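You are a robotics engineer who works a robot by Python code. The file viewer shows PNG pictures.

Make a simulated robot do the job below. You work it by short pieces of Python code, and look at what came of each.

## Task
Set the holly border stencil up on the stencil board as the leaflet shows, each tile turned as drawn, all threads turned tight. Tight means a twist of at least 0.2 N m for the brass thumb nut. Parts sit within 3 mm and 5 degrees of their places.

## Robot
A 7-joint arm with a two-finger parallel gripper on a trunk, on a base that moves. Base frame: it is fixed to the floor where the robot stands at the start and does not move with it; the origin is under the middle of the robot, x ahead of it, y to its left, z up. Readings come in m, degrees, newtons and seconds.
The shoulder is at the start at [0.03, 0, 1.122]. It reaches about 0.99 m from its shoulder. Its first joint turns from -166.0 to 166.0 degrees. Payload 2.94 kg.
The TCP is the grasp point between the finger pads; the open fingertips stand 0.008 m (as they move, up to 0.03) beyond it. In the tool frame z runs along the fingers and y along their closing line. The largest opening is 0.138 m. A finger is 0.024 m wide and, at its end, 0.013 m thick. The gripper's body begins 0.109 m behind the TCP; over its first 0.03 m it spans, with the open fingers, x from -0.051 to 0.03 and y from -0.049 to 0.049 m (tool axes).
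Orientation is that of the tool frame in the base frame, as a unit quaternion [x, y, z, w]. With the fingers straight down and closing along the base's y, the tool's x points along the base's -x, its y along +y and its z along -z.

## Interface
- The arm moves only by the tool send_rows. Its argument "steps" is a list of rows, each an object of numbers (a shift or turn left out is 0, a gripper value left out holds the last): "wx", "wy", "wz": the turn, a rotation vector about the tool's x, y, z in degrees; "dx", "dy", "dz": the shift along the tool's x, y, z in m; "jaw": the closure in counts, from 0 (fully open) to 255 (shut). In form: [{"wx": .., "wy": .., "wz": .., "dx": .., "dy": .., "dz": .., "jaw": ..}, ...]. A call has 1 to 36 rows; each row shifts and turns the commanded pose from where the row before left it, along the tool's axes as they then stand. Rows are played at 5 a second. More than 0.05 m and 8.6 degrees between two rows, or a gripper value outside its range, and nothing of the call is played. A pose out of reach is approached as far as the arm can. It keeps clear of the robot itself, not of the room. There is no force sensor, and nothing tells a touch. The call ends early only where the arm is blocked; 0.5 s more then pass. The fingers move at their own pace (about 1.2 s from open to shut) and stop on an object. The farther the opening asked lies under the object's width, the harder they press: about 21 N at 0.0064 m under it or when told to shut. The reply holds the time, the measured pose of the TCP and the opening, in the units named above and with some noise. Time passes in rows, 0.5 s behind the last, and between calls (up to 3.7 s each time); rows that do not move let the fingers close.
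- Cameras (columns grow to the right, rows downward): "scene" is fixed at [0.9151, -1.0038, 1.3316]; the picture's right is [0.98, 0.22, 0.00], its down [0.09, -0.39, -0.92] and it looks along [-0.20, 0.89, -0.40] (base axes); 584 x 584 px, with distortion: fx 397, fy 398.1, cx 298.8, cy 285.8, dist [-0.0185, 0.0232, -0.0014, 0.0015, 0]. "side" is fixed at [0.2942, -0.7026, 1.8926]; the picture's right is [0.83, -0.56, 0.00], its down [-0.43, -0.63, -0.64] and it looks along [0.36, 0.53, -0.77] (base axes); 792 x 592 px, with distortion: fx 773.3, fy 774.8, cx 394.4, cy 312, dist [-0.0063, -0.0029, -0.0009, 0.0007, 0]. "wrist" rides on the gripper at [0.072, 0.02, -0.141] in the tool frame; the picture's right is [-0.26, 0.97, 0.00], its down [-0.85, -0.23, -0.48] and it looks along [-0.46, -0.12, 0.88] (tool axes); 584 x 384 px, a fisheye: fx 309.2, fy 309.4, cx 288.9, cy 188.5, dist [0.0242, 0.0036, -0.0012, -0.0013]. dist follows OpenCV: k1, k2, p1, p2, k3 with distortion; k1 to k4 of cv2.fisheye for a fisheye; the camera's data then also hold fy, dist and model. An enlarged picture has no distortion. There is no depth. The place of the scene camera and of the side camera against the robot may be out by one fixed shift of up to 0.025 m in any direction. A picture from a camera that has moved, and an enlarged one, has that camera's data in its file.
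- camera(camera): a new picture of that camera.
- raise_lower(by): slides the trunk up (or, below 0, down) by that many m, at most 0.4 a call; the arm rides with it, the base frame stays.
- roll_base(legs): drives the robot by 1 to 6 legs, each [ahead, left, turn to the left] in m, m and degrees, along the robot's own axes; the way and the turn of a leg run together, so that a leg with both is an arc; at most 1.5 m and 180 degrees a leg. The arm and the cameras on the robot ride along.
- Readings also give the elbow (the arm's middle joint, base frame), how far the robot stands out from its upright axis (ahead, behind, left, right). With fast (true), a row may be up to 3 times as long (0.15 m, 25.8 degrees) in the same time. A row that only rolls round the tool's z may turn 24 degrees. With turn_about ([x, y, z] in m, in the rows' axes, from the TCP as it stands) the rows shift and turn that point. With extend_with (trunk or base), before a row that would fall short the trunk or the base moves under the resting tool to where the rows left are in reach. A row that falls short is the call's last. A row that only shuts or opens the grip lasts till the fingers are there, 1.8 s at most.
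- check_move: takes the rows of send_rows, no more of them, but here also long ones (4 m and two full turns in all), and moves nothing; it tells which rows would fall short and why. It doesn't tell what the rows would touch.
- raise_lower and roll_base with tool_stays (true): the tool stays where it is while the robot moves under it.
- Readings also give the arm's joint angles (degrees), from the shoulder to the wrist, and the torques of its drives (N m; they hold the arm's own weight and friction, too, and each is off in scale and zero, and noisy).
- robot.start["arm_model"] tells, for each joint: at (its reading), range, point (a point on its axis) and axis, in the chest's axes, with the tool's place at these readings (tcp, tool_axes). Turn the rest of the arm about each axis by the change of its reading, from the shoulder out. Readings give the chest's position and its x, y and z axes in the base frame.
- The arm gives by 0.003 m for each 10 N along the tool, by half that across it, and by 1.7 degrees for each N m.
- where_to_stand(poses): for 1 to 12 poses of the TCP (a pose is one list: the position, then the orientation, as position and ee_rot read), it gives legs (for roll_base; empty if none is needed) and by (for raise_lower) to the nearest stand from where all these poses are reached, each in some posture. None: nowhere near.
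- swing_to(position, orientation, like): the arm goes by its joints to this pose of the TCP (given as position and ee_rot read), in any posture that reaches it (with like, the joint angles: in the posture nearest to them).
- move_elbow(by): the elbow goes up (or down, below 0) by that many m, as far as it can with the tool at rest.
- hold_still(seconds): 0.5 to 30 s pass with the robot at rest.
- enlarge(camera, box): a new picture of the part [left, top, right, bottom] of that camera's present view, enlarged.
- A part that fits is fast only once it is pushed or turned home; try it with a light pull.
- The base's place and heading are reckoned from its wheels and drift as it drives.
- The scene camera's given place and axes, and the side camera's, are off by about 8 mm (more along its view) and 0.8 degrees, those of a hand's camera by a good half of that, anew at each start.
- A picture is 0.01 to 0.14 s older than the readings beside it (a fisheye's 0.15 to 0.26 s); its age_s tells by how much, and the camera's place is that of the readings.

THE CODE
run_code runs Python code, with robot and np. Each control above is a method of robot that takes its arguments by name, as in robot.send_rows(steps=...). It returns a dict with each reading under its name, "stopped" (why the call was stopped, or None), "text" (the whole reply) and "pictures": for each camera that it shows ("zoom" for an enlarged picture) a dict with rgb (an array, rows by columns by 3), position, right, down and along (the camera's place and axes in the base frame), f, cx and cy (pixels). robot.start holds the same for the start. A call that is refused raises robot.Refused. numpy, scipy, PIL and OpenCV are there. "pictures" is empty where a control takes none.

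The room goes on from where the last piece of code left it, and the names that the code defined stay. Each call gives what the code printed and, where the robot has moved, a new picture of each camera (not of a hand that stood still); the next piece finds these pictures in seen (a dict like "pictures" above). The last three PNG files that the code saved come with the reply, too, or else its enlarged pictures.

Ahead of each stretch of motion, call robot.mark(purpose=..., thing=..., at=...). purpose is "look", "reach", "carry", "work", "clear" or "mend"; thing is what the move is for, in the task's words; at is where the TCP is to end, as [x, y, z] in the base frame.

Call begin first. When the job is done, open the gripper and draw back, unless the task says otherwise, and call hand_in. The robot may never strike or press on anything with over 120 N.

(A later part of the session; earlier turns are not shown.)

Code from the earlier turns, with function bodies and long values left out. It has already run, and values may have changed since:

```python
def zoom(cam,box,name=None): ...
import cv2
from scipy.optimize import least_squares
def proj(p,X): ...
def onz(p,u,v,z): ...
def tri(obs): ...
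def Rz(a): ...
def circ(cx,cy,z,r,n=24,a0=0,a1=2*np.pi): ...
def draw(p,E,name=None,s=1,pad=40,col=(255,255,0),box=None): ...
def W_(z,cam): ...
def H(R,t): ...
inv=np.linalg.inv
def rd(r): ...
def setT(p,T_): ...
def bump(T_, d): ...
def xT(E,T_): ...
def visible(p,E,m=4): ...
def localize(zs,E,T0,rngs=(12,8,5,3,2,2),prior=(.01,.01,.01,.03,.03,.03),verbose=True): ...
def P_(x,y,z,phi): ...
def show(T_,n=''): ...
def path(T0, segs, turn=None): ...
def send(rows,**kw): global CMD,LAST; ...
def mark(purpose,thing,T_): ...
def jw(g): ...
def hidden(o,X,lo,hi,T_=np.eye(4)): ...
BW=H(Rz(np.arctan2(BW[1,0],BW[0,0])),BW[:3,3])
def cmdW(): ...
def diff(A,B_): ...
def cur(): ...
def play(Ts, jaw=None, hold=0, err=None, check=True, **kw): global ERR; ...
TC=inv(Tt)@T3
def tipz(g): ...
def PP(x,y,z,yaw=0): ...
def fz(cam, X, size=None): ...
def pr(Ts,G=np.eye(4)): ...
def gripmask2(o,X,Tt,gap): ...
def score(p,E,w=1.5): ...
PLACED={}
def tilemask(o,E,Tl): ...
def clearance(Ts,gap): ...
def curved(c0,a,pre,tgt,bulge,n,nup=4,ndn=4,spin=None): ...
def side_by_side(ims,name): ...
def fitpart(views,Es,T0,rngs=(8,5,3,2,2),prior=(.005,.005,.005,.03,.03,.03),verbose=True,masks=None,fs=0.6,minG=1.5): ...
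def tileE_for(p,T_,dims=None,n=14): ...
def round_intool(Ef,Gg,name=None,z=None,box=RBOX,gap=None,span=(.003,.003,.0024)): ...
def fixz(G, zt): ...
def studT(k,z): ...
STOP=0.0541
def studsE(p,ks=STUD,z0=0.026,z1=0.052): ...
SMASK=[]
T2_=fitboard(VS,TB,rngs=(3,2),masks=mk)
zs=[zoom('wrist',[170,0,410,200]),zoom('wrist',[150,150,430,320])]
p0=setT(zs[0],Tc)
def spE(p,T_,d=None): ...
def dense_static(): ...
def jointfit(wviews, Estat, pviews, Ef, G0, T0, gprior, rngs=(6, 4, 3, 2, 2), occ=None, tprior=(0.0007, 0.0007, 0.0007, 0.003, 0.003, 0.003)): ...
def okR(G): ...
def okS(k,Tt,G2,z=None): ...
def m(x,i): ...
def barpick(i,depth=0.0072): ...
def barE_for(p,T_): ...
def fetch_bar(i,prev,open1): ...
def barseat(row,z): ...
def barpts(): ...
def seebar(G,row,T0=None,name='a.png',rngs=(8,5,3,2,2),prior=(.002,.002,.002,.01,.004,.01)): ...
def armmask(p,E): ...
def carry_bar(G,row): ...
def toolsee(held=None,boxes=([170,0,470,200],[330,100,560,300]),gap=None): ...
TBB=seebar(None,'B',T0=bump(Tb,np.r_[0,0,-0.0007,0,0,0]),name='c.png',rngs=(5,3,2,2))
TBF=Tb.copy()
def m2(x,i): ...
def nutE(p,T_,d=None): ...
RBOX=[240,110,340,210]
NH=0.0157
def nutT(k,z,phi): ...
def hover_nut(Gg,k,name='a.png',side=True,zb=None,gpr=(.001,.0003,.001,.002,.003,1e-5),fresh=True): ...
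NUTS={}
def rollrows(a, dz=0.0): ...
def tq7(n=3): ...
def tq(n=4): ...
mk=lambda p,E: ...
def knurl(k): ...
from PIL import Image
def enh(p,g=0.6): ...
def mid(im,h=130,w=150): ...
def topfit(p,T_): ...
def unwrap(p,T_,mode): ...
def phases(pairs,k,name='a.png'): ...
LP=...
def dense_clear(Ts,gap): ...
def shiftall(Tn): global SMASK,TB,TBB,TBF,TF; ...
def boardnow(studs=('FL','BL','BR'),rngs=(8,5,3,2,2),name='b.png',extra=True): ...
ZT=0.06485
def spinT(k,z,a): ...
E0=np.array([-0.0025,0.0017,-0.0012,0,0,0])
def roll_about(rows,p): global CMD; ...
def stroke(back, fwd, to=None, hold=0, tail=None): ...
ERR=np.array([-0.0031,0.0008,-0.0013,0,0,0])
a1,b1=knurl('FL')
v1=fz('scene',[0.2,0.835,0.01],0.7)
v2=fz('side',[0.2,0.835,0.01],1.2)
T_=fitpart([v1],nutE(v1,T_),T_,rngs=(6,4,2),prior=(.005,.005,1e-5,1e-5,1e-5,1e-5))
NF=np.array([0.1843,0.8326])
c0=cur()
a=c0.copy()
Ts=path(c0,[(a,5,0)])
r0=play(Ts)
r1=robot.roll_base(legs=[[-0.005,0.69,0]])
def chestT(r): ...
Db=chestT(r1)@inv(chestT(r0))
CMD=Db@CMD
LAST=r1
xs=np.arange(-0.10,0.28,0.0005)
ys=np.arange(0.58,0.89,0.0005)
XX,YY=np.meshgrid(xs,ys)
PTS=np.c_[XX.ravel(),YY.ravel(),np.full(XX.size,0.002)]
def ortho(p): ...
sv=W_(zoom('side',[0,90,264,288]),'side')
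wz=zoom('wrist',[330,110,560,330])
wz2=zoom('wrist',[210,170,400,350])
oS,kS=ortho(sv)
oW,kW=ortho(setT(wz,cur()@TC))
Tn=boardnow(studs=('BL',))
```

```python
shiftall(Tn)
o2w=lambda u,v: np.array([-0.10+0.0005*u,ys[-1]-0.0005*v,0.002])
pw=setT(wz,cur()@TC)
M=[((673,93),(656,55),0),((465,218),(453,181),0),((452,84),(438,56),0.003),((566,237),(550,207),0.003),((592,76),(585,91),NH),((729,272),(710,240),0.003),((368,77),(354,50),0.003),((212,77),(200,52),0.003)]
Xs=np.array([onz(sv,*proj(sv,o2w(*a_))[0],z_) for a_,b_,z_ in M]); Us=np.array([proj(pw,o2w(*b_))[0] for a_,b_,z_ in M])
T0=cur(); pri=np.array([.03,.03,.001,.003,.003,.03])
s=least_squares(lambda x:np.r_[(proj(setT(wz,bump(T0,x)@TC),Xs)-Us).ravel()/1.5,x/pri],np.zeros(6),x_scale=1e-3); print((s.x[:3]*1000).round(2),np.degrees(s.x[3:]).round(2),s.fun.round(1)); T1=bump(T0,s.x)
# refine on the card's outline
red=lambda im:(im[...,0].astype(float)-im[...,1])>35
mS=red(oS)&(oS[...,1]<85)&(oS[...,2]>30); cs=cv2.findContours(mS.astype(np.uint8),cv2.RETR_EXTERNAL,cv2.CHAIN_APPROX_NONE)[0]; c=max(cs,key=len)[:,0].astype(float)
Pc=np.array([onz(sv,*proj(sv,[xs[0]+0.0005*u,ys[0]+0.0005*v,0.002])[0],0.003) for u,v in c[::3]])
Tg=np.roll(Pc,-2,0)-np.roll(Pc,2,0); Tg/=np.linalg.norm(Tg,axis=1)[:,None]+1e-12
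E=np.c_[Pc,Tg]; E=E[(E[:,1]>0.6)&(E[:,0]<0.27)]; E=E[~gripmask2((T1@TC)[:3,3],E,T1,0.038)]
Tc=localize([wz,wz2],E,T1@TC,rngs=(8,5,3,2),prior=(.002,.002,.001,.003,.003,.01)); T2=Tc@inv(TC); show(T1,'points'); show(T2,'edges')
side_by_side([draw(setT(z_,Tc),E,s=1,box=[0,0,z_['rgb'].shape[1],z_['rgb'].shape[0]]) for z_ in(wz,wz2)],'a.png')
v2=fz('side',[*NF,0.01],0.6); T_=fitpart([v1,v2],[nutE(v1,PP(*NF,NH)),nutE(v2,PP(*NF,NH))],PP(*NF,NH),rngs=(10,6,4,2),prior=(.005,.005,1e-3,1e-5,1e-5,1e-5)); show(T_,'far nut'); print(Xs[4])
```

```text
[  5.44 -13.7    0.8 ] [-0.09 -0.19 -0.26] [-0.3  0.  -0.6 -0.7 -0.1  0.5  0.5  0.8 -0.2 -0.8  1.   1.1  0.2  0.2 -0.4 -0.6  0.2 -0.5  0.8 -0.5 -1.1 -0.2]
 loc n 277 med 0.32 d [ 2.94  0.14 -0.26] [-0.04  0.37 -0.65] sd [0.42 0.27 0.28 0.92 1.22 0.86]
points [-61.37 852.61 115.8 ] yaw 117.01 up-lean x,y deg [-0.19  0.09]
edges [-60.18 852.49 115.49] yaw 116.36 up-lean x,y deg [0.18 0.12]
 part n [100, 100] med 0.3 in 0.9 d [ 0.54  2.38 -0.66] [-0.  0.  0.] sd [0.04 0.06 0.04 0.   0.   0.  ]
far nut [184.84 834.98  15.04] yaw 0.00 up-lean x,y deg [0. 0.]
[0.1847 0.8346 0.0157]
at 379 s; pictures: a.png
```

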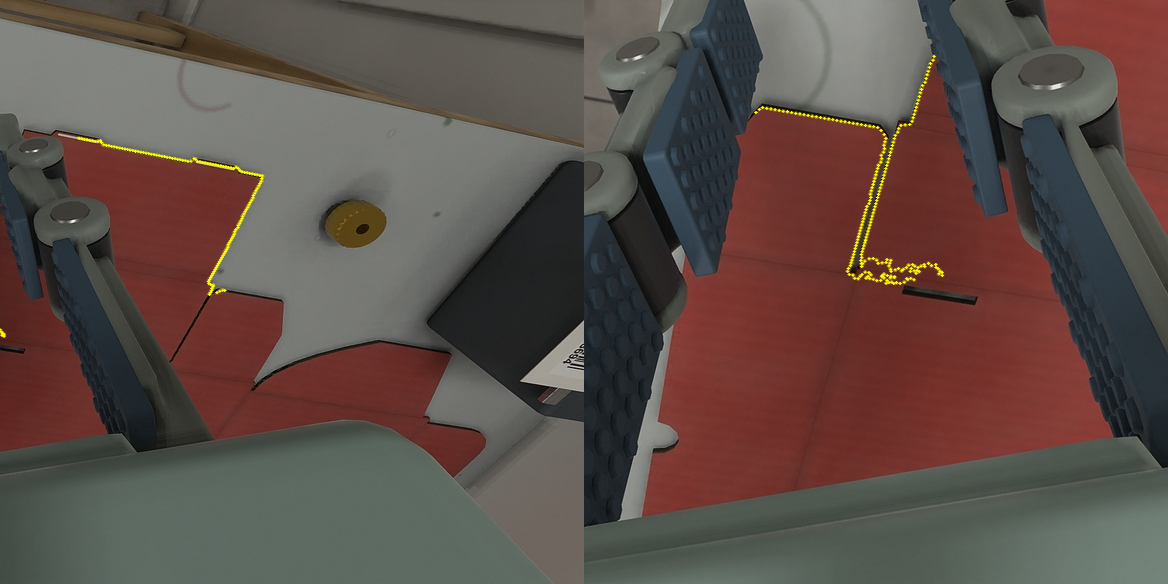

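```python
def reanchor(Ttrue,w_yaw=1.0):
    global BW
    c=cur(); dR=Ttrue[:3,:3]@c[:3,:3].T; a_=np.arctan2(dR[1,0]-dR[0,1],dR[0,0]+dR[1,1])*w_yaw
    R=Rz(a_); t=Ttrue[:3,3]-R@c[:3,3]; t[2]=0; BW=BW@inv(H(R,t)); show(cur(),'anchored')
reanchor(T1); NF=np.array([0.1847,0.8346])
tgt=P_(*NF,NH-0.011+tipz(0.026),207); b=tgt.copy(); b[2,3]=0.095
Ts=path(cur(),[(b,13,0,90),(tgt,5,2)]); pr(Ts); clearance(Ts,0.042)
LB=np.array([[x_,y_,z_] for x_ in(0.25,0.27,0.29) for y_ in np.linspace(0.776,0.893,25) for z_ in(0.03,0.05,0.075)]); LP0=LP; LP=LB; print((dense_clear(Ts,0.042)*1000).round(0)); assert dense_clear(Ts,0.042).min()>0.015; LP=LP0
mark('reach','brass thumb nut',tgt); play(Ts,jaw={3:jw(0.042)},hold=2,err=np.array([-0.0028,0.0010,-0.001,0,0,0]))
Gg=inv(cur())@PP(*NF,NH); G,z=round_intool(nutE,Gg,name='a.png',span=(.005,.005,.0015)); show(G,'in tool'); show(Gg,'wanted')
```

```text
anchored [-61.37 852.6  115.  ] yaw 117.01 up-lean x,y deg [0. 0.]
-56 852 115 | -39 851 113 | -17 849 111 | 6 848 110 | 28 846 108 | 50 844 106 | 73 843 104 | 95 841 102 | 118 840 100 | 140 838 99 | 162 836 97 | 179 835 90 | 185 835 75 | 185 835 55 | 185 835 40 | 185 835 35
 clearance leaflet, wall, shelf mm [574. 180.  90.]
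[258. 242. 223. 203. 185. 168. 151. 135. 115.  86.  59.  37.  28.  28.  28.  28.]
t 382.9 rows 18 stopped None gap 0.0412 read-cmd mm [-2.6 -2.2  2.2] q [-22.3, 62.1, 20.4, 51.7, -19.6, 68.6, 12.5] tq [0.53, -25.73, 2.07, -8.22, 0.05, -0.14, 0.04] trunk [-0.343, 0.111]
 part n [80] med 0.9 in 0.59 d [ 0.31  0.04 -0.85] [-0.03  0.06 -0.  ] sd [0.04 0.01 0.08 0.75 0.78 0.  ]
in tool [ 3.41 -0.46 17.97] yaw -153.00 up-lean x,y deg [0.06 0.03]
wanted [ 0.    0.   18.82] yaw -153.00 up-lean x,y deg [-0. -0.]
at 383 s; pictures: scene, wrist, side, a.png
```

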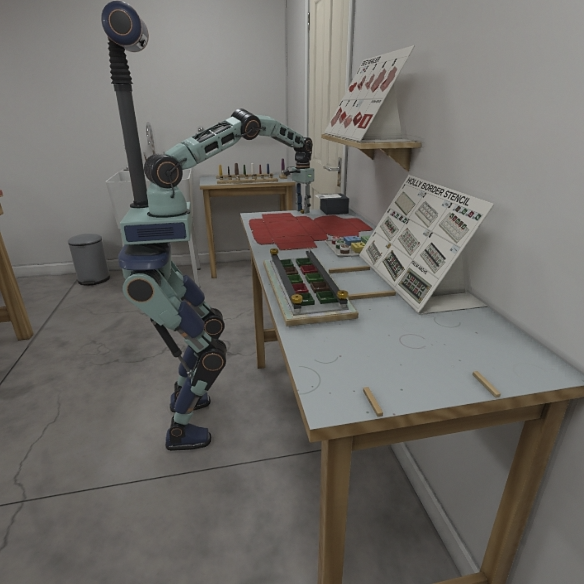

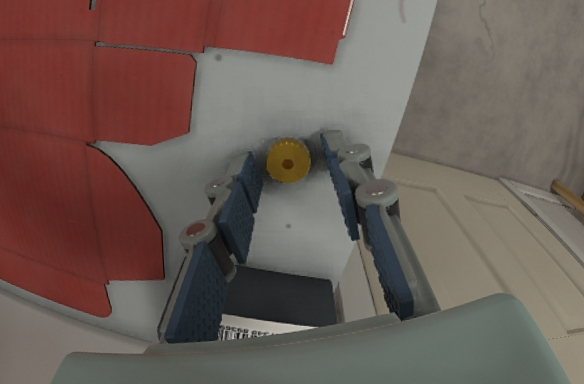

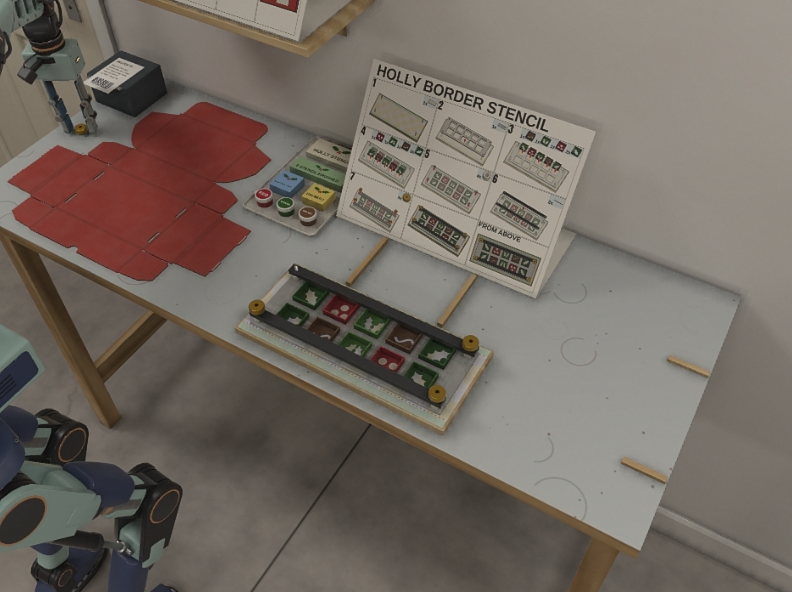

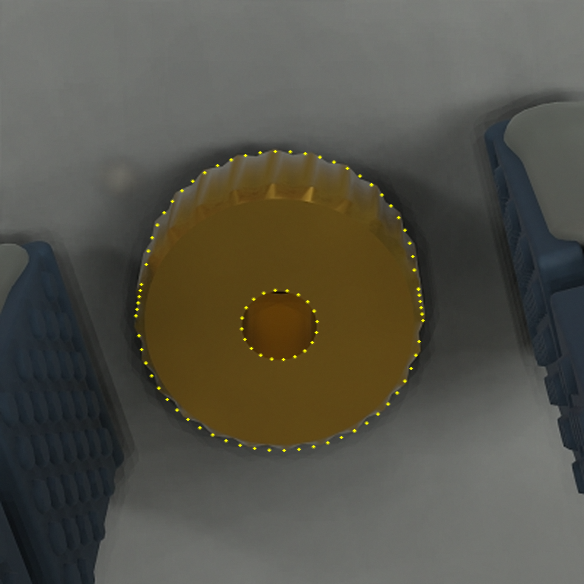

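```python
G=fixz(G,0.0185); G[1,3]=0.0001; G[:3,:3]=inv(P_(0,0,0,270))[:3,:3]; show(G)
PH=298; hov=nutT('BL',STOP+0.006+NH,PH)@inv(G); c0=cur()
a=c0.copy(); a[2,3]=0.085; pre=hov.copy(); pre[2,3]=0.108
Ts=curved(c0,a,pre,hov,[-0.06,0,0.006],20,nup=4,ndn=3,spin=91); pr(Ts); assert clearance(Ts,0.026)>0.04
E0=np.array([-0.0020,0.0012,-0.001,0,0,0])
send([{'jaw':255}]); mark('carry','brass thumb nut',hov); play(Ts,hold=2,err=E0)
zs=[zoom('wrist',[130,30,450,240])]; p0=setT(zs[0],cur()@TC)
E=np.vstack([dense_static()]+[xT(barE_for(p0,T_),T_) for T_ in(TBB,TBF)]); draw(p0,E,'a.png',box=[0,0,584,384],s=2)
vs=[fz('scene',studT('BL',0.06)[:3,3],0.6),fz('side',studT('BL',0.06)[:3,3],0.6)]; T2_=cur()@G
side_by_side([draw(p,np.vstack([xT(nutE(p,T2_),T2_),studsE(p,['BL'],z0=0.045)]),s=2,pad=70) for p in vs],'b.png')
```

```text
[ 3.18  0.1  18.5 ] yaw -90.00 up-lean x,y deg [0. 0.]
185 835 41 | 185 835 60 | 180 825 79 | 165 798 88 | 147 761 90 | 130 724 92 | 114 687 94 | 100 651 96 | 88 614 98 | 77 577 100 | 68 540 101 | 60 504 103 | 53 467 104 | 48 430 105 | 45 393 106 | 43 356 106 | 42 320 107 | 43 283 108 | 45 246 108 | 49 209 108 | 53 182 105 | 55 173 97 | 55 173 94
 clearance leaflet, wall, shelf mm [167. 180.  34.]
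Traceback (most recent call last):
  File "code124", line 4, in <module>
    Ts=curved(c0,a,pre,hov,[-0.06,0,0.006],20,nup=4,ndn=3,spin=91); pr(Ts); assert clearance(Ts,0.026)>0.04
                                                                                   ^^^^^^^^^^^^^^^^^^^^^^^^
AssertionError
at 383 s; pictures: none, as the robot has not moved
```

```python
Ts=curved(c0,a,pre,hov,[-0.095,0,0.006],20,nup=4,ndn=3,spin=91); pr(Ts); assert clearance(Ts,0.026)>0.04
E0=np.array([-0.0020,0.0012,-0.001,0,0,0])
send([{'jaw':255}]); mark('carry','brass thumb nut',hov); play(Ts,hold=2,err=E0)
zs=[zoom('wrist',[130,30,450,240])]; p0=setT(zs[0],cur()@TC)
E=np.vstack([dense_static()]+[xT(barE_for(p0,T_),T_) for T_ in(TBB,TBF)]); draw(p0,E,'a.png',box=[0,0,584,384],s=2)
vs=[fz('scene',studT('BL',0.06)[:3,3],0.6),fz('side',studT('BL',0.06)[:3,3],0.6)]; T2_=cur()@G
side_by_side([draw(p,np.vstack([xT(nutE(p,T2_),T2_),studsE(p,['BL'],z0=0.045)]),s=2,pad=70) for p in vs],'b.png')
```

```text
185 835 41 | 185 835 60 | 178 825 79 | 158 798 88 | 133 761 90 | 110 724 92 | 90 687 94 | 72 651 96 | 57 614 98 | 44 577 100 | 33 540 101 | 25 504 103 | 19 467 104 | 15 430 105 | 14 393 106 | 15 356 106 | 18 320 107 | 24 283 108 | 32 246 108 | 42 209 108 | 51 182 105 | 55 173 97 | 55 173 94
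 clearance leaflet, wall, shelf mm [167. 180.  51.]
t 383.7 rows 1 stopped None gap 0.0262 read-cmd mm [-2.7 -0.6  2.5] q [-22.4, 62.2, 20.4, 51.4, -19.6, 68.7, 12.5] tq [0.31, -25.52, 1.9, -8.04, -0.03, -0.03, -0.04] trunk [-0.343, 0.111]
t 388.8 rows 25 stopped None gap 0.0262 read-cmd mm [-0.6 -0.3  2.8] q [60.0, 39.9, 35.5, 89.6, -25.9, 58.5, -135.1] tq [0.42, -19.77, 3.27, -7.7, -0.03, -0.06, 0.01] trunk [-0.343, 0.111]
at 389 s; pictures: scene, wrist, side, a.png, b.png
```

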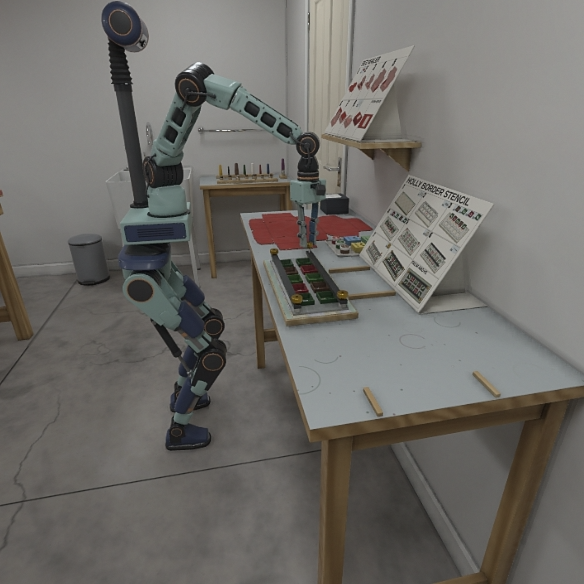

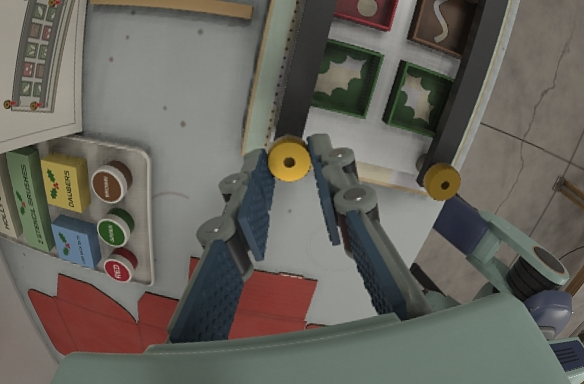

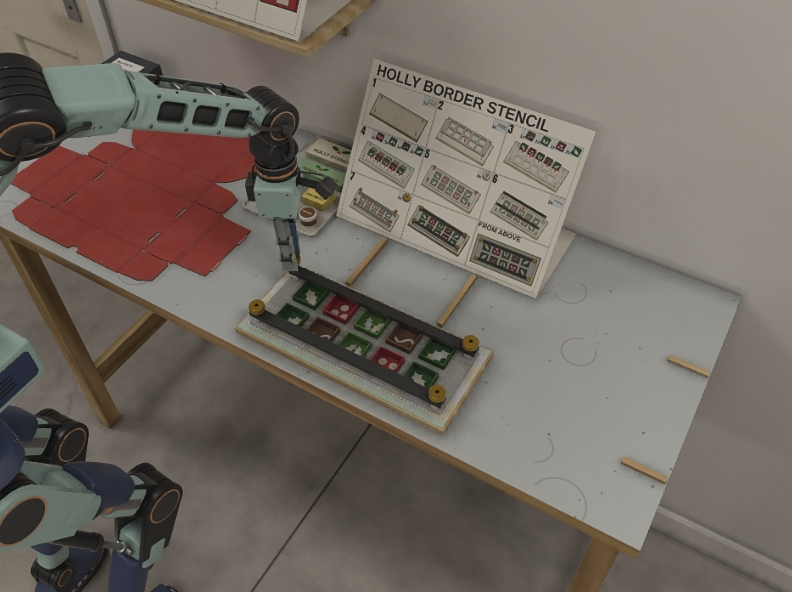

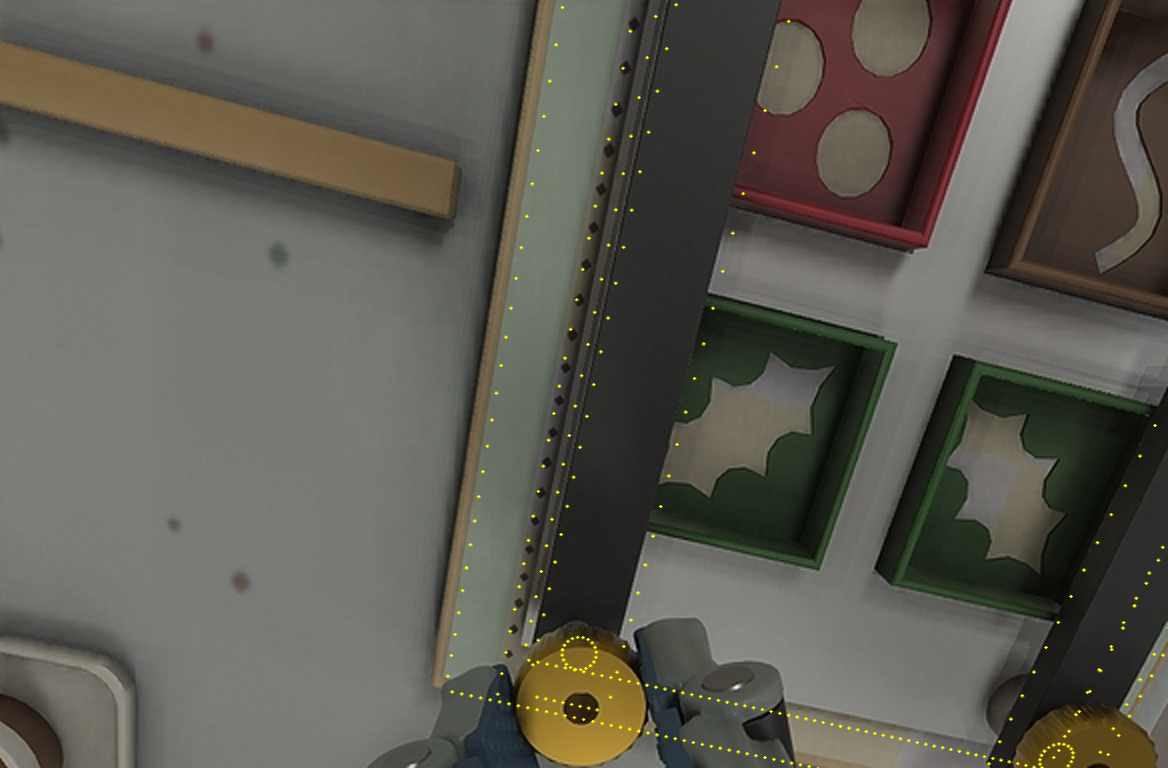

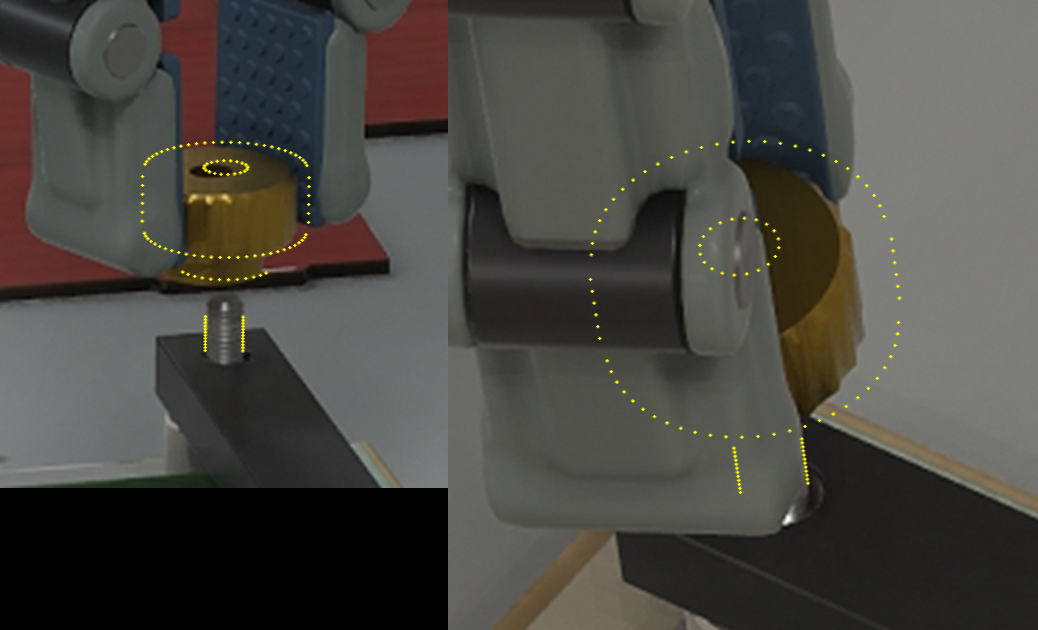

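```python
zs=[zoom('wrist',[230,0,500,200]),zoom('wrist',[300,100,520,260])]; T0=cur(); p0=setT(zs[0],T0@TC); o=p0['position']
E1=dense_static(); E2=np.vstack([xT((lambda e:e[e[:,2]>-0.003])(tileE_for(p0,T_,n=8)),T_) for T_ in PLACED.values()])
E=np.vstack([E1[~tilemask(o,E1,list(PLACED.values()))],E2]); m=np.zeros(len(E),bool)
for lo,hi,T_ in SMASK: m|=hidden(o,E,lo,hi,T_)
E=np.vstack([E[~m]]+[(lambda e:e[(e[:,2]>0.04)])(xT(barE_for(p0,T_),T_)) for T_ in(TBB,TBF)])
m=gripmask2(o,E,T0,0.026)|hidden(o,E,[-.014,-.014,-NH],[.014,.014,.001],T0@G)
for T_ in NUTS.values(): m|=hidden(o,E,[-.014,-.014,-NH],[.014,.014,.001],T_)
E=E[~m]
best=max(((sum(score(setT(z_,bump(T0,np.r_[dx,dy,0,0,0,0])@TC),E[visible(setT(z_,T0@TC),E)],2.5) for z_ in zs),dx,dy) for dx in np.arange(-.006,.0061,.0005) for dy in np.arange(-.006,.0061,.0005))); print(best)
Tc=localize(zs,E,bump(T0,np.r_[best[1],best[2],0,0,0,0])@TC,rngs=(6,4,3,2),prior=(.002,.002,.002,.005,.005,.01)); T1=Tc@inv(TC); show(T0,'believed'); show(T1,'seen')
side_by_side([draw(setT(z_,Tc),E,s=1,box=[0,0,z_['rgb'].shape[1],z_['rgb'].shape[0]]) for z_ in zs],'b.png')
reanchor(T1); ERR[2]+=T1[2,3]-cur()[2,3]
G2,Tt,e=hover_nut(G,'BL'); print(ERR)
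```

```text
(np.float32(10561.039), np.float64(-0.0009999999999999957), np.float64(0.0035000000000000083))
 loc n 289 med 0.23 d [-1.8   0.76  0.51] [-0.28 -0.38 -0.22] sd [0.2  0.19 0.1  0.83 0.95 0.38]
believed [ 54.62 172.51  94.3 ] yaw -62.00 up-lean x,y deg [0. 0.]
seen [ 53.05 176.12  94.34] yaw -62.22 up-lean x,y deg [-0.38  0.28]
anchored [ 53.05 176.11  94.3 ] yaw -62.22 up-lean x,y deg [0. 0.]
 part n [60] med 0.66 in 0.63 d [-1.08 -0.19  3.1 ] [-0. -0.  0.] sd [0.04 0.02 0.1  0.78 0.79 0.  ]
 joint n [168, 80, 50, 68, 22] med [0.27, 0.21, 0.8, 0.4, 0.91] tool d [ 0.02 -0.01 -0.02] [-0.13 -0.26  0.06] G d [-0.59 -0.17  1.6 ] [ 0.   -0.01  0.  ]
 seen-cmd [-1.98  1.19 -0.98] [-0.13 -0.26  0.06]
 nut foot - stud top [-1.55  2.73  4.44] nut top z 74.24
 in tool [ 3.8  0.6 20.1] yaw -90.00 up-lean x,y deg [-0.01 -0.  ]
[-0.002   0.0012 -0.001   0.      0.      0.    ]
at 389 s; pictures: b.png, a.png
```

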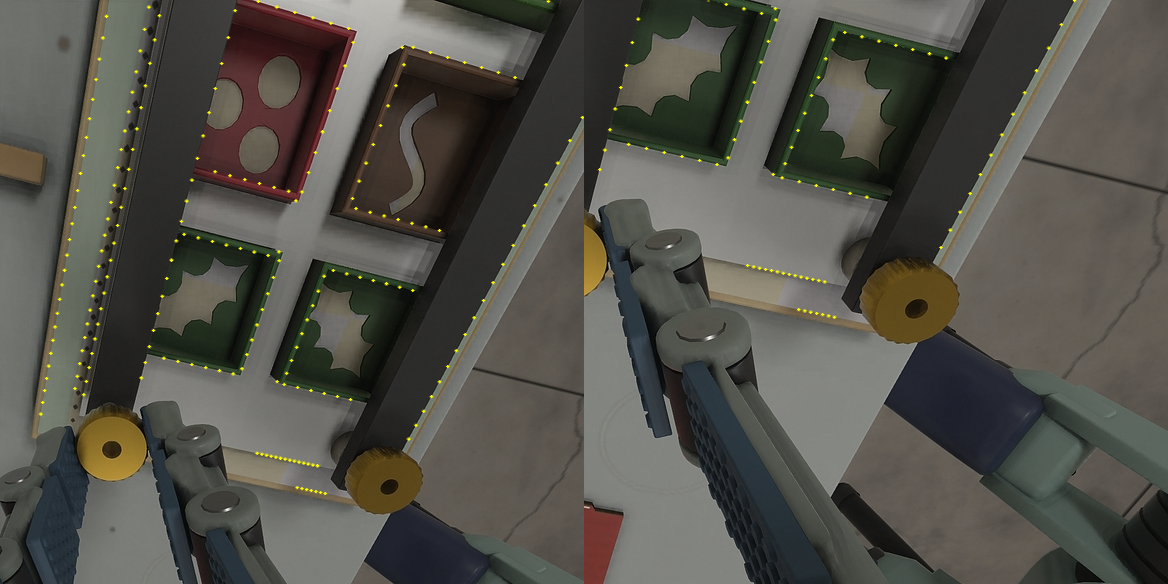

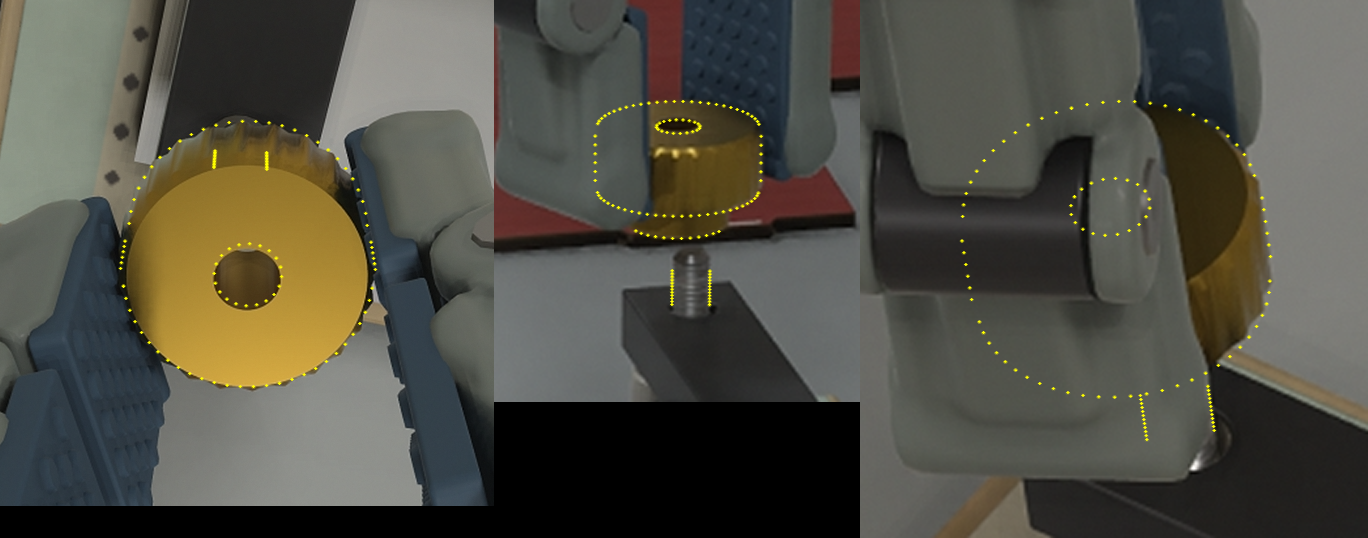

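```python
z=zoom('wrist',RBOX); p=setT(z,TC); Et=np.vstack([circ(0,0,0,0.0123,48),circ(0,0,0,0.0034,20)])
Gk=fitpart([p],Et,G2,rngs=(10,6,4,2),prior=(.003,.003,.004,1e-5,1e-5,1e-5),fs=1.0); show(Gk,'top fit')
vs=[fz('scene',studT('BL',0.068)[:3,3],0.6),fz('side',studT('BL',0.068)[:3,3],0.6)]
def nutE2(p,T_): return nutE(p,T_) if p.get('cam') else Et
Tt2,G3=jointfit([],np.zeros((0,6)),[z]+vs,nutE2,Gk,Tt,(.002,.002,.002,.002,.002,1e-5),tprior=(.0004,.0004,.0004,.001,.001,.001)); show(G3,'G'); T2_=Tt2@G3
print('foot-stud',(((T2_@[0,0,-NH,1])[:3]-studT('BL',STOP)[:3,3])*1000).round(2))
side_by_side([draw(q,xT(np.vstack([nutE(q,T2_),Et]) if not q.get('cam') else nutE(q,T2_),T2_),s=2 if q.get('cam') else 1,pad=50 if q.get('cam') else 120) for q in [setT(z,Tt2@TC)]+vs],'a.png')
```

```text
part n [68] med 0.18 in 1.0 d [-1.28 -0.44  1.94] [0. 0. 0.] sd [0.04 0.01 0.08 0.   0.   0.  ]
top fit [ 2.53  0.16 22.03] yaw -90.00 up-lean x,y deg [-0.01 -0.  ]
 joint n [68, 48, 15] med [0.16, 0.72, 1.14] tool d [ 0.53 -0.16 -0.04] [-0. -0.  0.] G d [ 0.03  0.01 -0.07] [0.   0.02 0.  ]
G [ 2.56  0.16 21.97] yaw -90.00 up-lean x,y deg [ 0.01 -0.01]
foot-stud [-1.21  3.86  2.53]
at 389 s; pictures: a.png
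```

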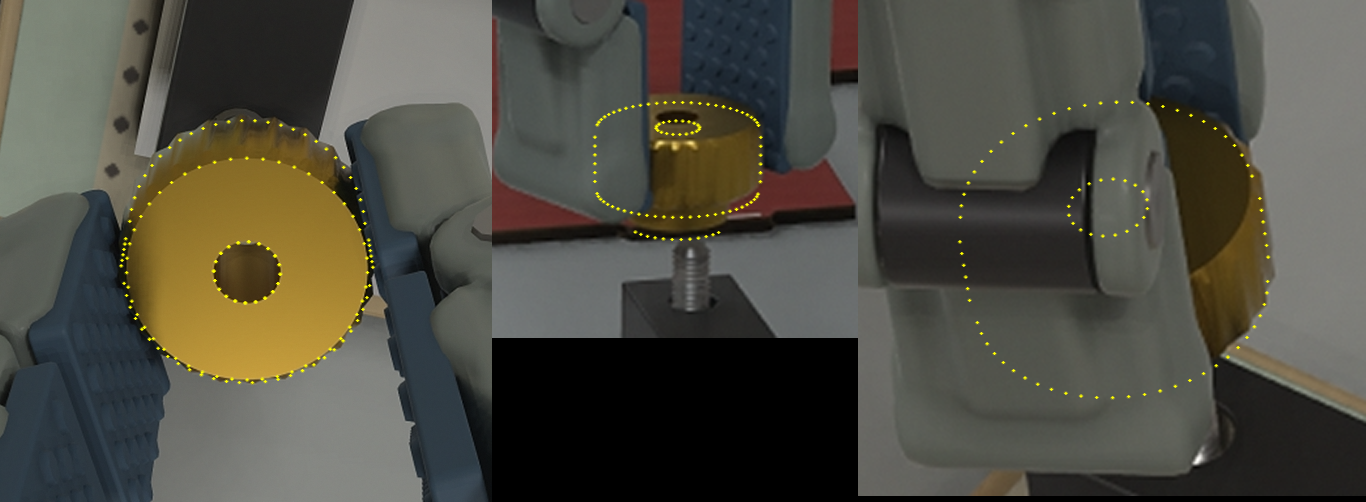

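```python
Et2=np.vstack([circ(0,0,0,0.01222,48),circ(0,0,0,0.0034,20)])
def nutE2(p,T_): return nutE(p,T_) if p.get('cam') else Et2
Tt2,G3=jointfit([],np.zeros((0,6)),[z]+vs,nutE2,fixz(Gk,0.0203),Tt,(.002,.002,.0005,.002,.002,1e-5),rngs=(3,3,2,2),tprior=(.0004,.0004,.0005,.001,.001,.001)); show(G3,'G'); T2_=Tt2@G3
print('foot-stud',(((T2_@[0,0,-NH,1])[:3]-studT('BL',STOP)[:3,3])*1000).round(2)); show(T2_,'nut'); print((diff(Tt2,cmdW())[:3]*1000).round(2),np.degrees(diff(Tt2,cmdW())[3:]).round(2))
side_by_side([draw(q,np.vstack([xT(np.vstack([nutE(q,T2_),Et2]) if not q.get('cam') else nutE(q,T2_),T2_),xT(circ(0,0,0.045,0.0037,30),studT('BL',0))]),s=2 if q.get('cam') else 1,pad=50 if q.get('cam') else 120) for q in [setT(z,Tt2@TC)]+vs],'a.png')
```

```text
joint n [68, 72, 22] med [0.19, 0.51, 0.41] tool d [ 0.33 -0.12  0.21] [-0. -0.  0.] G d [-0.13 -0.04  0.31] [-0.    0.03  0.  ]
G [ 3.13  0.32 20.61] yaw -90.00 up-lean x,y deg [ 0.02 -0.  ]
foot-stud [-1.29  3.33  4.14]
nut [ 54.67 173.02  73.94] yaw 27.84 up-lean x,y deg [-0.28  0.14]
[-1.66  1.07 -0.77] [-0.13 -0.27  0.06]
at 389 s; pictures: a.png
```

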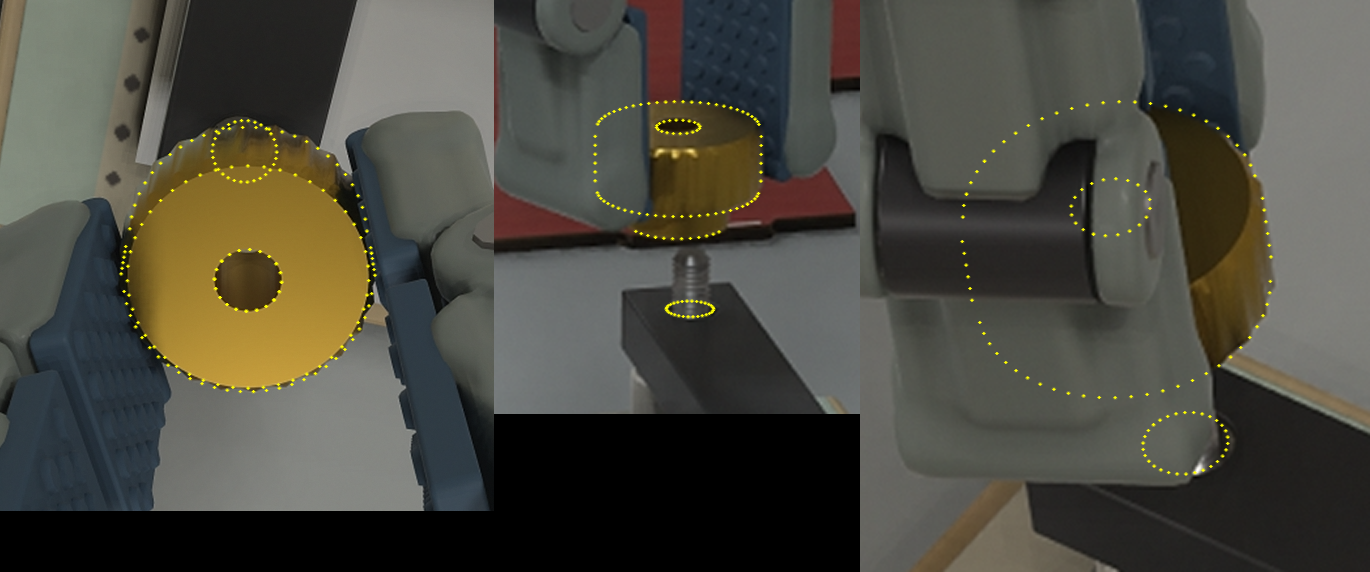

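```python
def nutE3(p,T_):
    if p.get('cam'): return nutE(p,T_)
    o=(inv(T_)@np.r_[p['position'],1])[:3]; a_=np.arctan2(o[1],o[0])
    return np.vstack([Et2,circ(0,0,-0.0104,0.01265,40,a_-0.9,a_+0.9)])
Tt3,G4=jointfit([],np.zeros((0,6)),[z]+vs,nutE3,G3,Tt2,(.002,.002,.0005,.01,.05,1e-5),rngs=(5,4,3,2),tprior=(.0004,.0004,.0005,.001,.001,.001)); show(G4,'G'); T3=Tt3@G4; show(T3,'nut')
print('foot-stud',(((T3@[0,0,-NH,1])[:3]-studT('BL',STOP)[:3,3])*1000).round(2))
# the same fit on a nut known to be square on its stud
p=setT(a1,TC); Gq=topfit(p,H(G[:3,:3],[0,0,0.018])); Gq=fitpart([p],nutE3(p,Gq),Gq,rngs=(5,4,3,2),prior=(.002,.002,.002,.01,.05,1e-5),fs=1.0); show(Gq,'reference')
p=setT(z,TC); Gq=fitpart([p],nutE3(p,G3),G3,rngs=(5,4,3,2),prior=(.002,.002,.002,.01,.05,1e-5),fs=1.0); show(Gq,'this, wrist only')
```

```text
joint n [103, 72, 21] med [0.21, 0.49, 0.49] tool d [-0.06  0.12 -0.12] [ 0.  0. -0.] G d [ 0.12  0.04 -0.27] [-0.12  1.19  0.  ]
G [ 3.25  0.36 20.34] yaw -90.00 up-lean x,y deg [1.21 0.12]
nut [ 54.62 173.02  74.09] yaw 27.84 up-lean x,y deg [-0.73  1.25]
foot-stud [-1.21  3.03  4.3 ]
 part n [68] med 0.13 in 1.0 d [ 0.21  0.11 -0.  ] [ 0. -0.  0.] sd [0.01 0.01 0.   0.   0.   0.  ]
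 part n [103] med 0.32 in 0.85 d [ 0.89  0.24 -1.99] [-0.25  1.06  0.  ] sd [0.03 0.01 0.07 1.98 1.51 0.  ]
reference [ 1.1   0.35 16.01] yaw -90.00 up-lean x,y deg [1.06 0.25]
 part n [105] med 0.29 in 0.83 d [ 0.29  0.09 -0.7 ] [-0.15  1.55  0.  ] sd [0.03 0.01 0.07 1.87 1.5  0.  ]
this, wrist only [ 3.42  0.4  19.91] yaw -90.00 up-lean x,y deg [1.57 0.15]
at 389 s; pictures: none, as the robot has not moved
```

```python
G=H(inv(P_(0,0,0,270))[:3,:3],[0.00325,0.0003,0.02045]); ERR=np.array([-0.0017,0.0011,-0.00085,0,0,0])
Ts=[nutT('BL',z_,PH)@inv(G) for z_ in (0.0732,0.0716,0.0692,0.0660,ZT-0.0012)]
Ts[0][:2,3]=0.75*Ts[0][:2,3]+0.25*cur()[:2,3]
r=play(Ts,hold=2)
G2,Tt,e=hover_nut(G,'BL')
```

```text
t 390.3 rows 7 stopped None gap 0.0262 read-cmd mm [-0.2 -0.1  2.1] q [59.8, 41.1, 35.1, 89.2, -26.5, 57.9, -135.5] tq [1.05, -18.81, 2.43, -7.46, -0.3, -0.2, 0.0] trunk [-0.343, 0.111]
 part n [59] med 0.6 in 0.68 d [-0.48 -0.13  1.55] [-0.01  0.01  0.  ] sd [0.04 0.02 0.1  0.78 0.78 0.  ]
 joint n [163, 81, 63, 71, 23] med [0.29, 0.16, 0.64, 0.55, 0.42] tool d [-0.01  0.26  0.7 ] [-0.12 -0.21  0.19] G d [-0.17 -0.14 -0.31] [-0.02 -0.   -0.  ]
 seen-cmd [-1.71  1.36 -0.15] [-0.12 -0.21  0.19]
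 nut foot - stud top [ 0.08  0.05 -5.12] nut top z 64.68
 in tool [ 3.35  0.4  20.14] yaw -90.00 up-lean x,y deg [-0.    0.02]
at 390 s; pictures: scene, wrist, side, a.png
```

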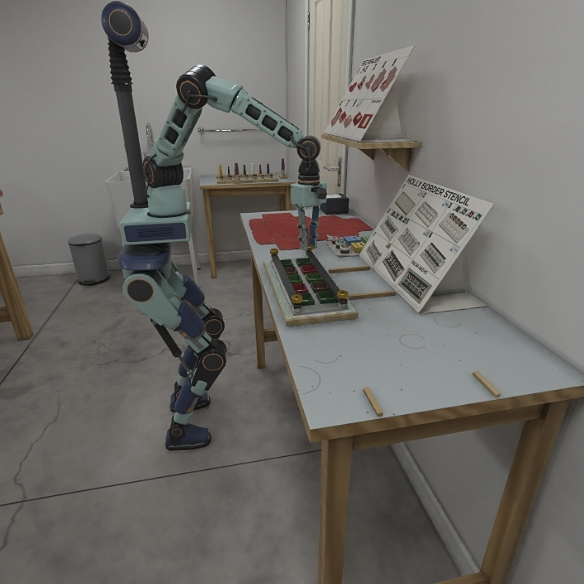

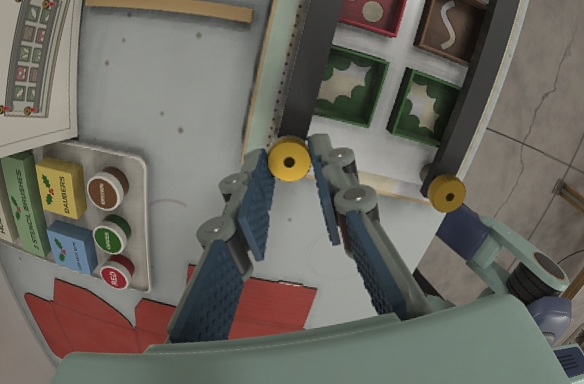

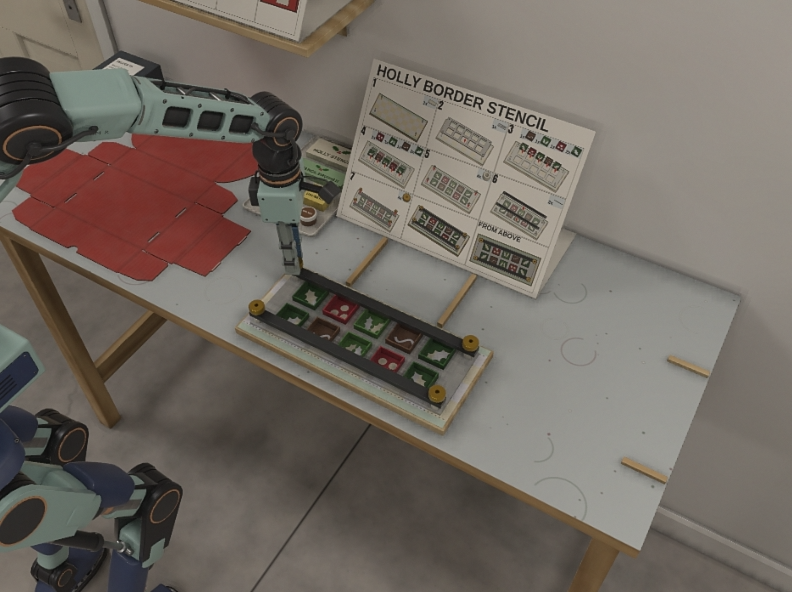

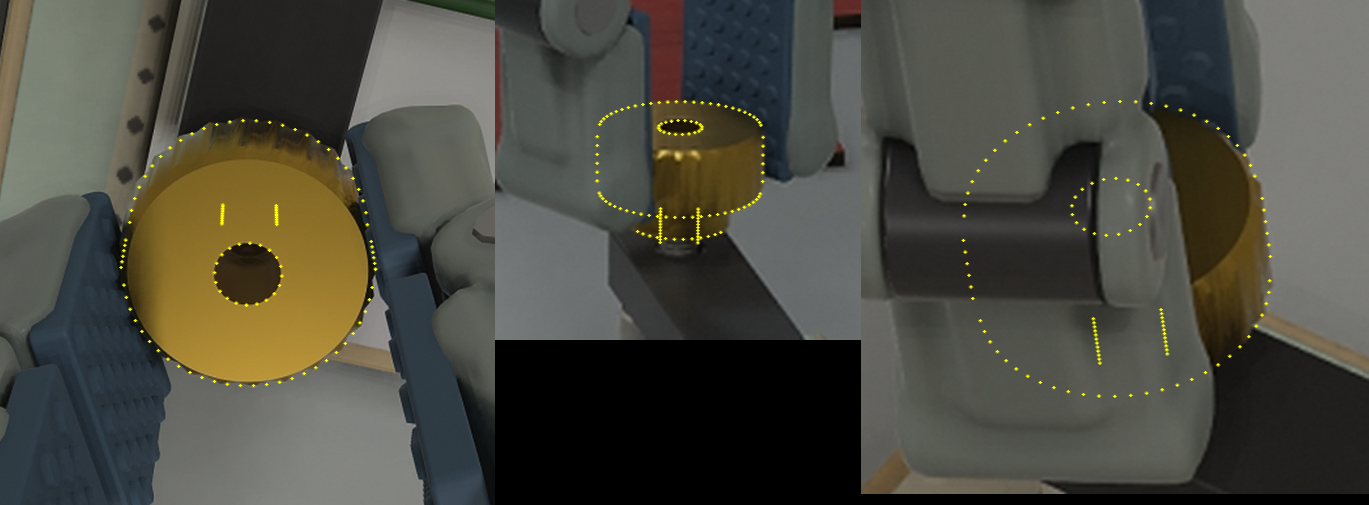

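```python
rows=rollrows(300,0.0009); pv=[0.0033,0.0001,0.0]; c_=robot.check_move(steps=rows,turn_about=pv)['text']; assert c_.startswith('every'),c_
def roll_about(rows,p):
    global CMD
    C0=CMD.copy(); Pp=H(np.eye(3),p); r=send(rows,turn_about=[float(a) for a in p]); CMD=C0@Pp@inv(C0)@CMD@inv(Pp); return r
mark('work','brass thumb nut',cur()); r=roll_about(rows,pv); TURN=300
robot.hold_still(seconds=0.5); show(cur(),'cur'); print('read-cmd',((rd(r)[:3,3]-CMD[:3,3])@BW[:3,:3]*1000).round(1))
G2,Tt,e=hover_nut(G,'BL')
```

```text
t 393.5 rows 14 stopped None gap 0.0262 read-cmd mm [-1.9 -3.1  2.3] q [14.1, 40.7, -32.8, 89.0, 25.2, 57.6, 127.8] tq [0.87, -18.18, -3.8, -7.63, -0.11, -0.73, 0.04] trunk [-0.343, 0.111]
cur [ 52.93 169.92  83.2 ] yaw -2.00 up-lean x,y deg [0. 0.]
read-cmd [-0.1 -0.3  2.3]
 part n [59] med 0.59 in 0.63 d [-0.39 -0.14  1.12] [0.   0.01 0.  ] sd [0.04 0.02 0.1  0.78 0.79 0.  ]
 joint n [190, 178, 61, 37] med [0.22, 0.19, 0.48, 0.46] tool d [-0.25  0.24  0.61] [ 0.07 -0.05 -0.02] G d [-0.12 -0.17 -0.26] [-0.01 -0.   -0.  ]
 seen-cmd [-1.95  1.34 -0.24] [ 0.07 -0.05 -0.02]
 nut foot - stud top [-0.02  0.11 -6.18] nut top z 63.62
 in tool [ 3.31  0.32 20.19] yaw -90.00 up-lean x,y deg [-0.    0.01]
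at 394 s; pictures: scene, wrist, side, a.png
```

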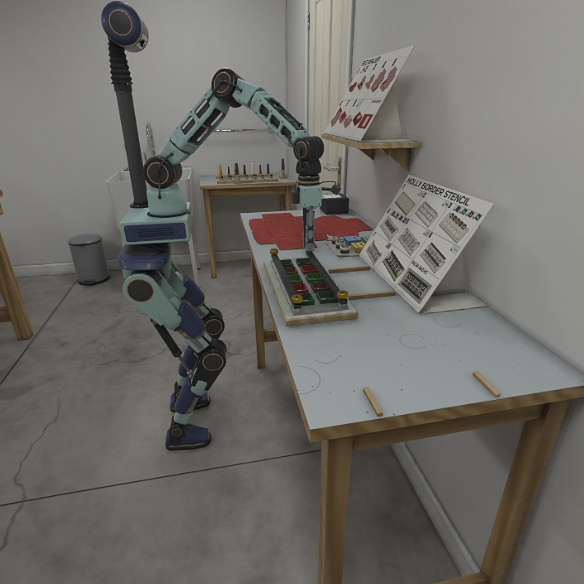

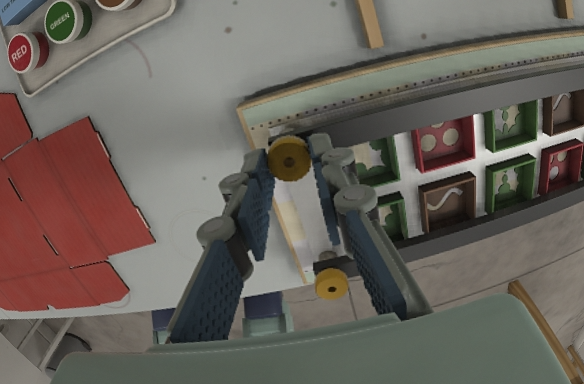

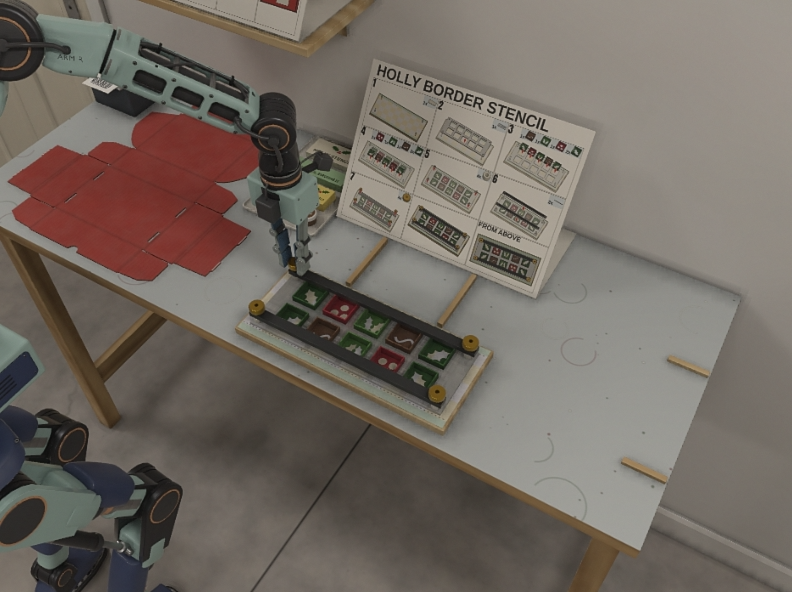

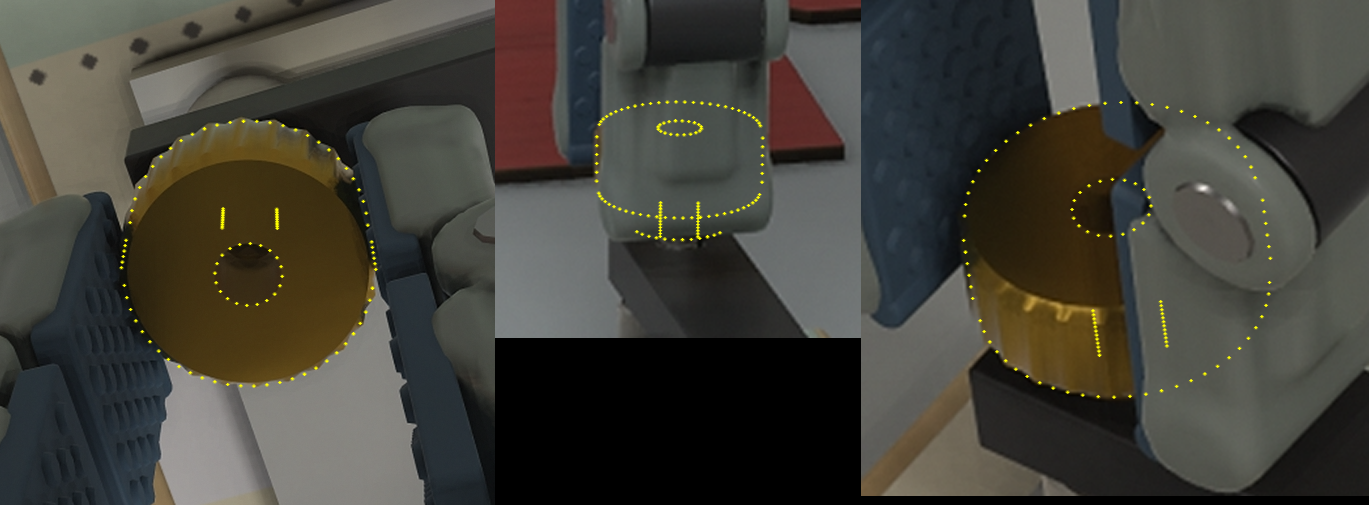

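```python
ERR=np.array([-0.0018,0.00125,-0.0008,0,0,0]); zn=0.0638
for i in range(3):
    r=stroke(312,312,to=np.r_[studT('BL',0)[:2,3],zn+0.0185] if i==0 else None); TURN+=312
    assert r['stopped'] is None and abs(r['joint torques'][6])<0.16
robot.hold_still(seconds=0.5); print(TURN); G[:3,3]=[0,0,0.0185]
G2,Tt,e=hover_nut(G,'BL')
```

```text
t 401.6 rows 32 stopped None gap 0.0258 read-cmd mm [-0.7 -0.9 -0.1] q [13.8, 41.3, -33.1, 88.7, 25.9, 57.4, 127.6] tq [1.04, -19.89, -4.84, -8.86, -0.19, -1.01, 0.0] trunk [-0.343, 0.111]
t 409.2 rows 32 stopped None gap 0.0251 read-cmd mm [-1.1 -0.5  1. ] q [13.5, 41.6, -33.4, 88.6, 25.9, 57.5, 127.9] tq [0.69, -19.89, -4.26, -10.13, 0.29, -1.32, 0.02] trunk [-0.343, 0.111]
t 417.2 rows 32 stopped None gap 0.026 read-cmd mm [-0.3 -0.5  1.3] q [13.7, 41.8, -33.3, 88.5, 26.2, 57.5, 127.5] tq [2.13, -20.43, -4.31, -8.84, -0.23, -0.98, -0.04] trunk [-0.343, 0.111]
1236
 part n [52] med 0.64 in 0.69 d [-0.32 -0.15  1.12] [-0.    0.01  0.  ] sd [0.05 0.02 0.11 0.78 0.79 0.  ]
 joint n [187, 176, 56, 16, 41] med [0.22, 0.2, 0.32, 0.65, 0.69] tool d [-0.    0.37 -0.34] [ 0.08 -0.09 -0.09] G d [-0.09 -0.22 -0.29] [-0.01 -0.01 -0.  ]
 seen-cmd [-1.8   1.62 -1.14] [ 0.08 -0.09 -0.09]
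 nut foot - stud top [-0.07  0.15 -8.64] nut top z 61.16
 in tool [-0.11  0.26 18.21] yaw -90.00 up-lean x,y deg [-0.01  0.01]
at 418 s; pictures: scene, wrist, side, a.png
```

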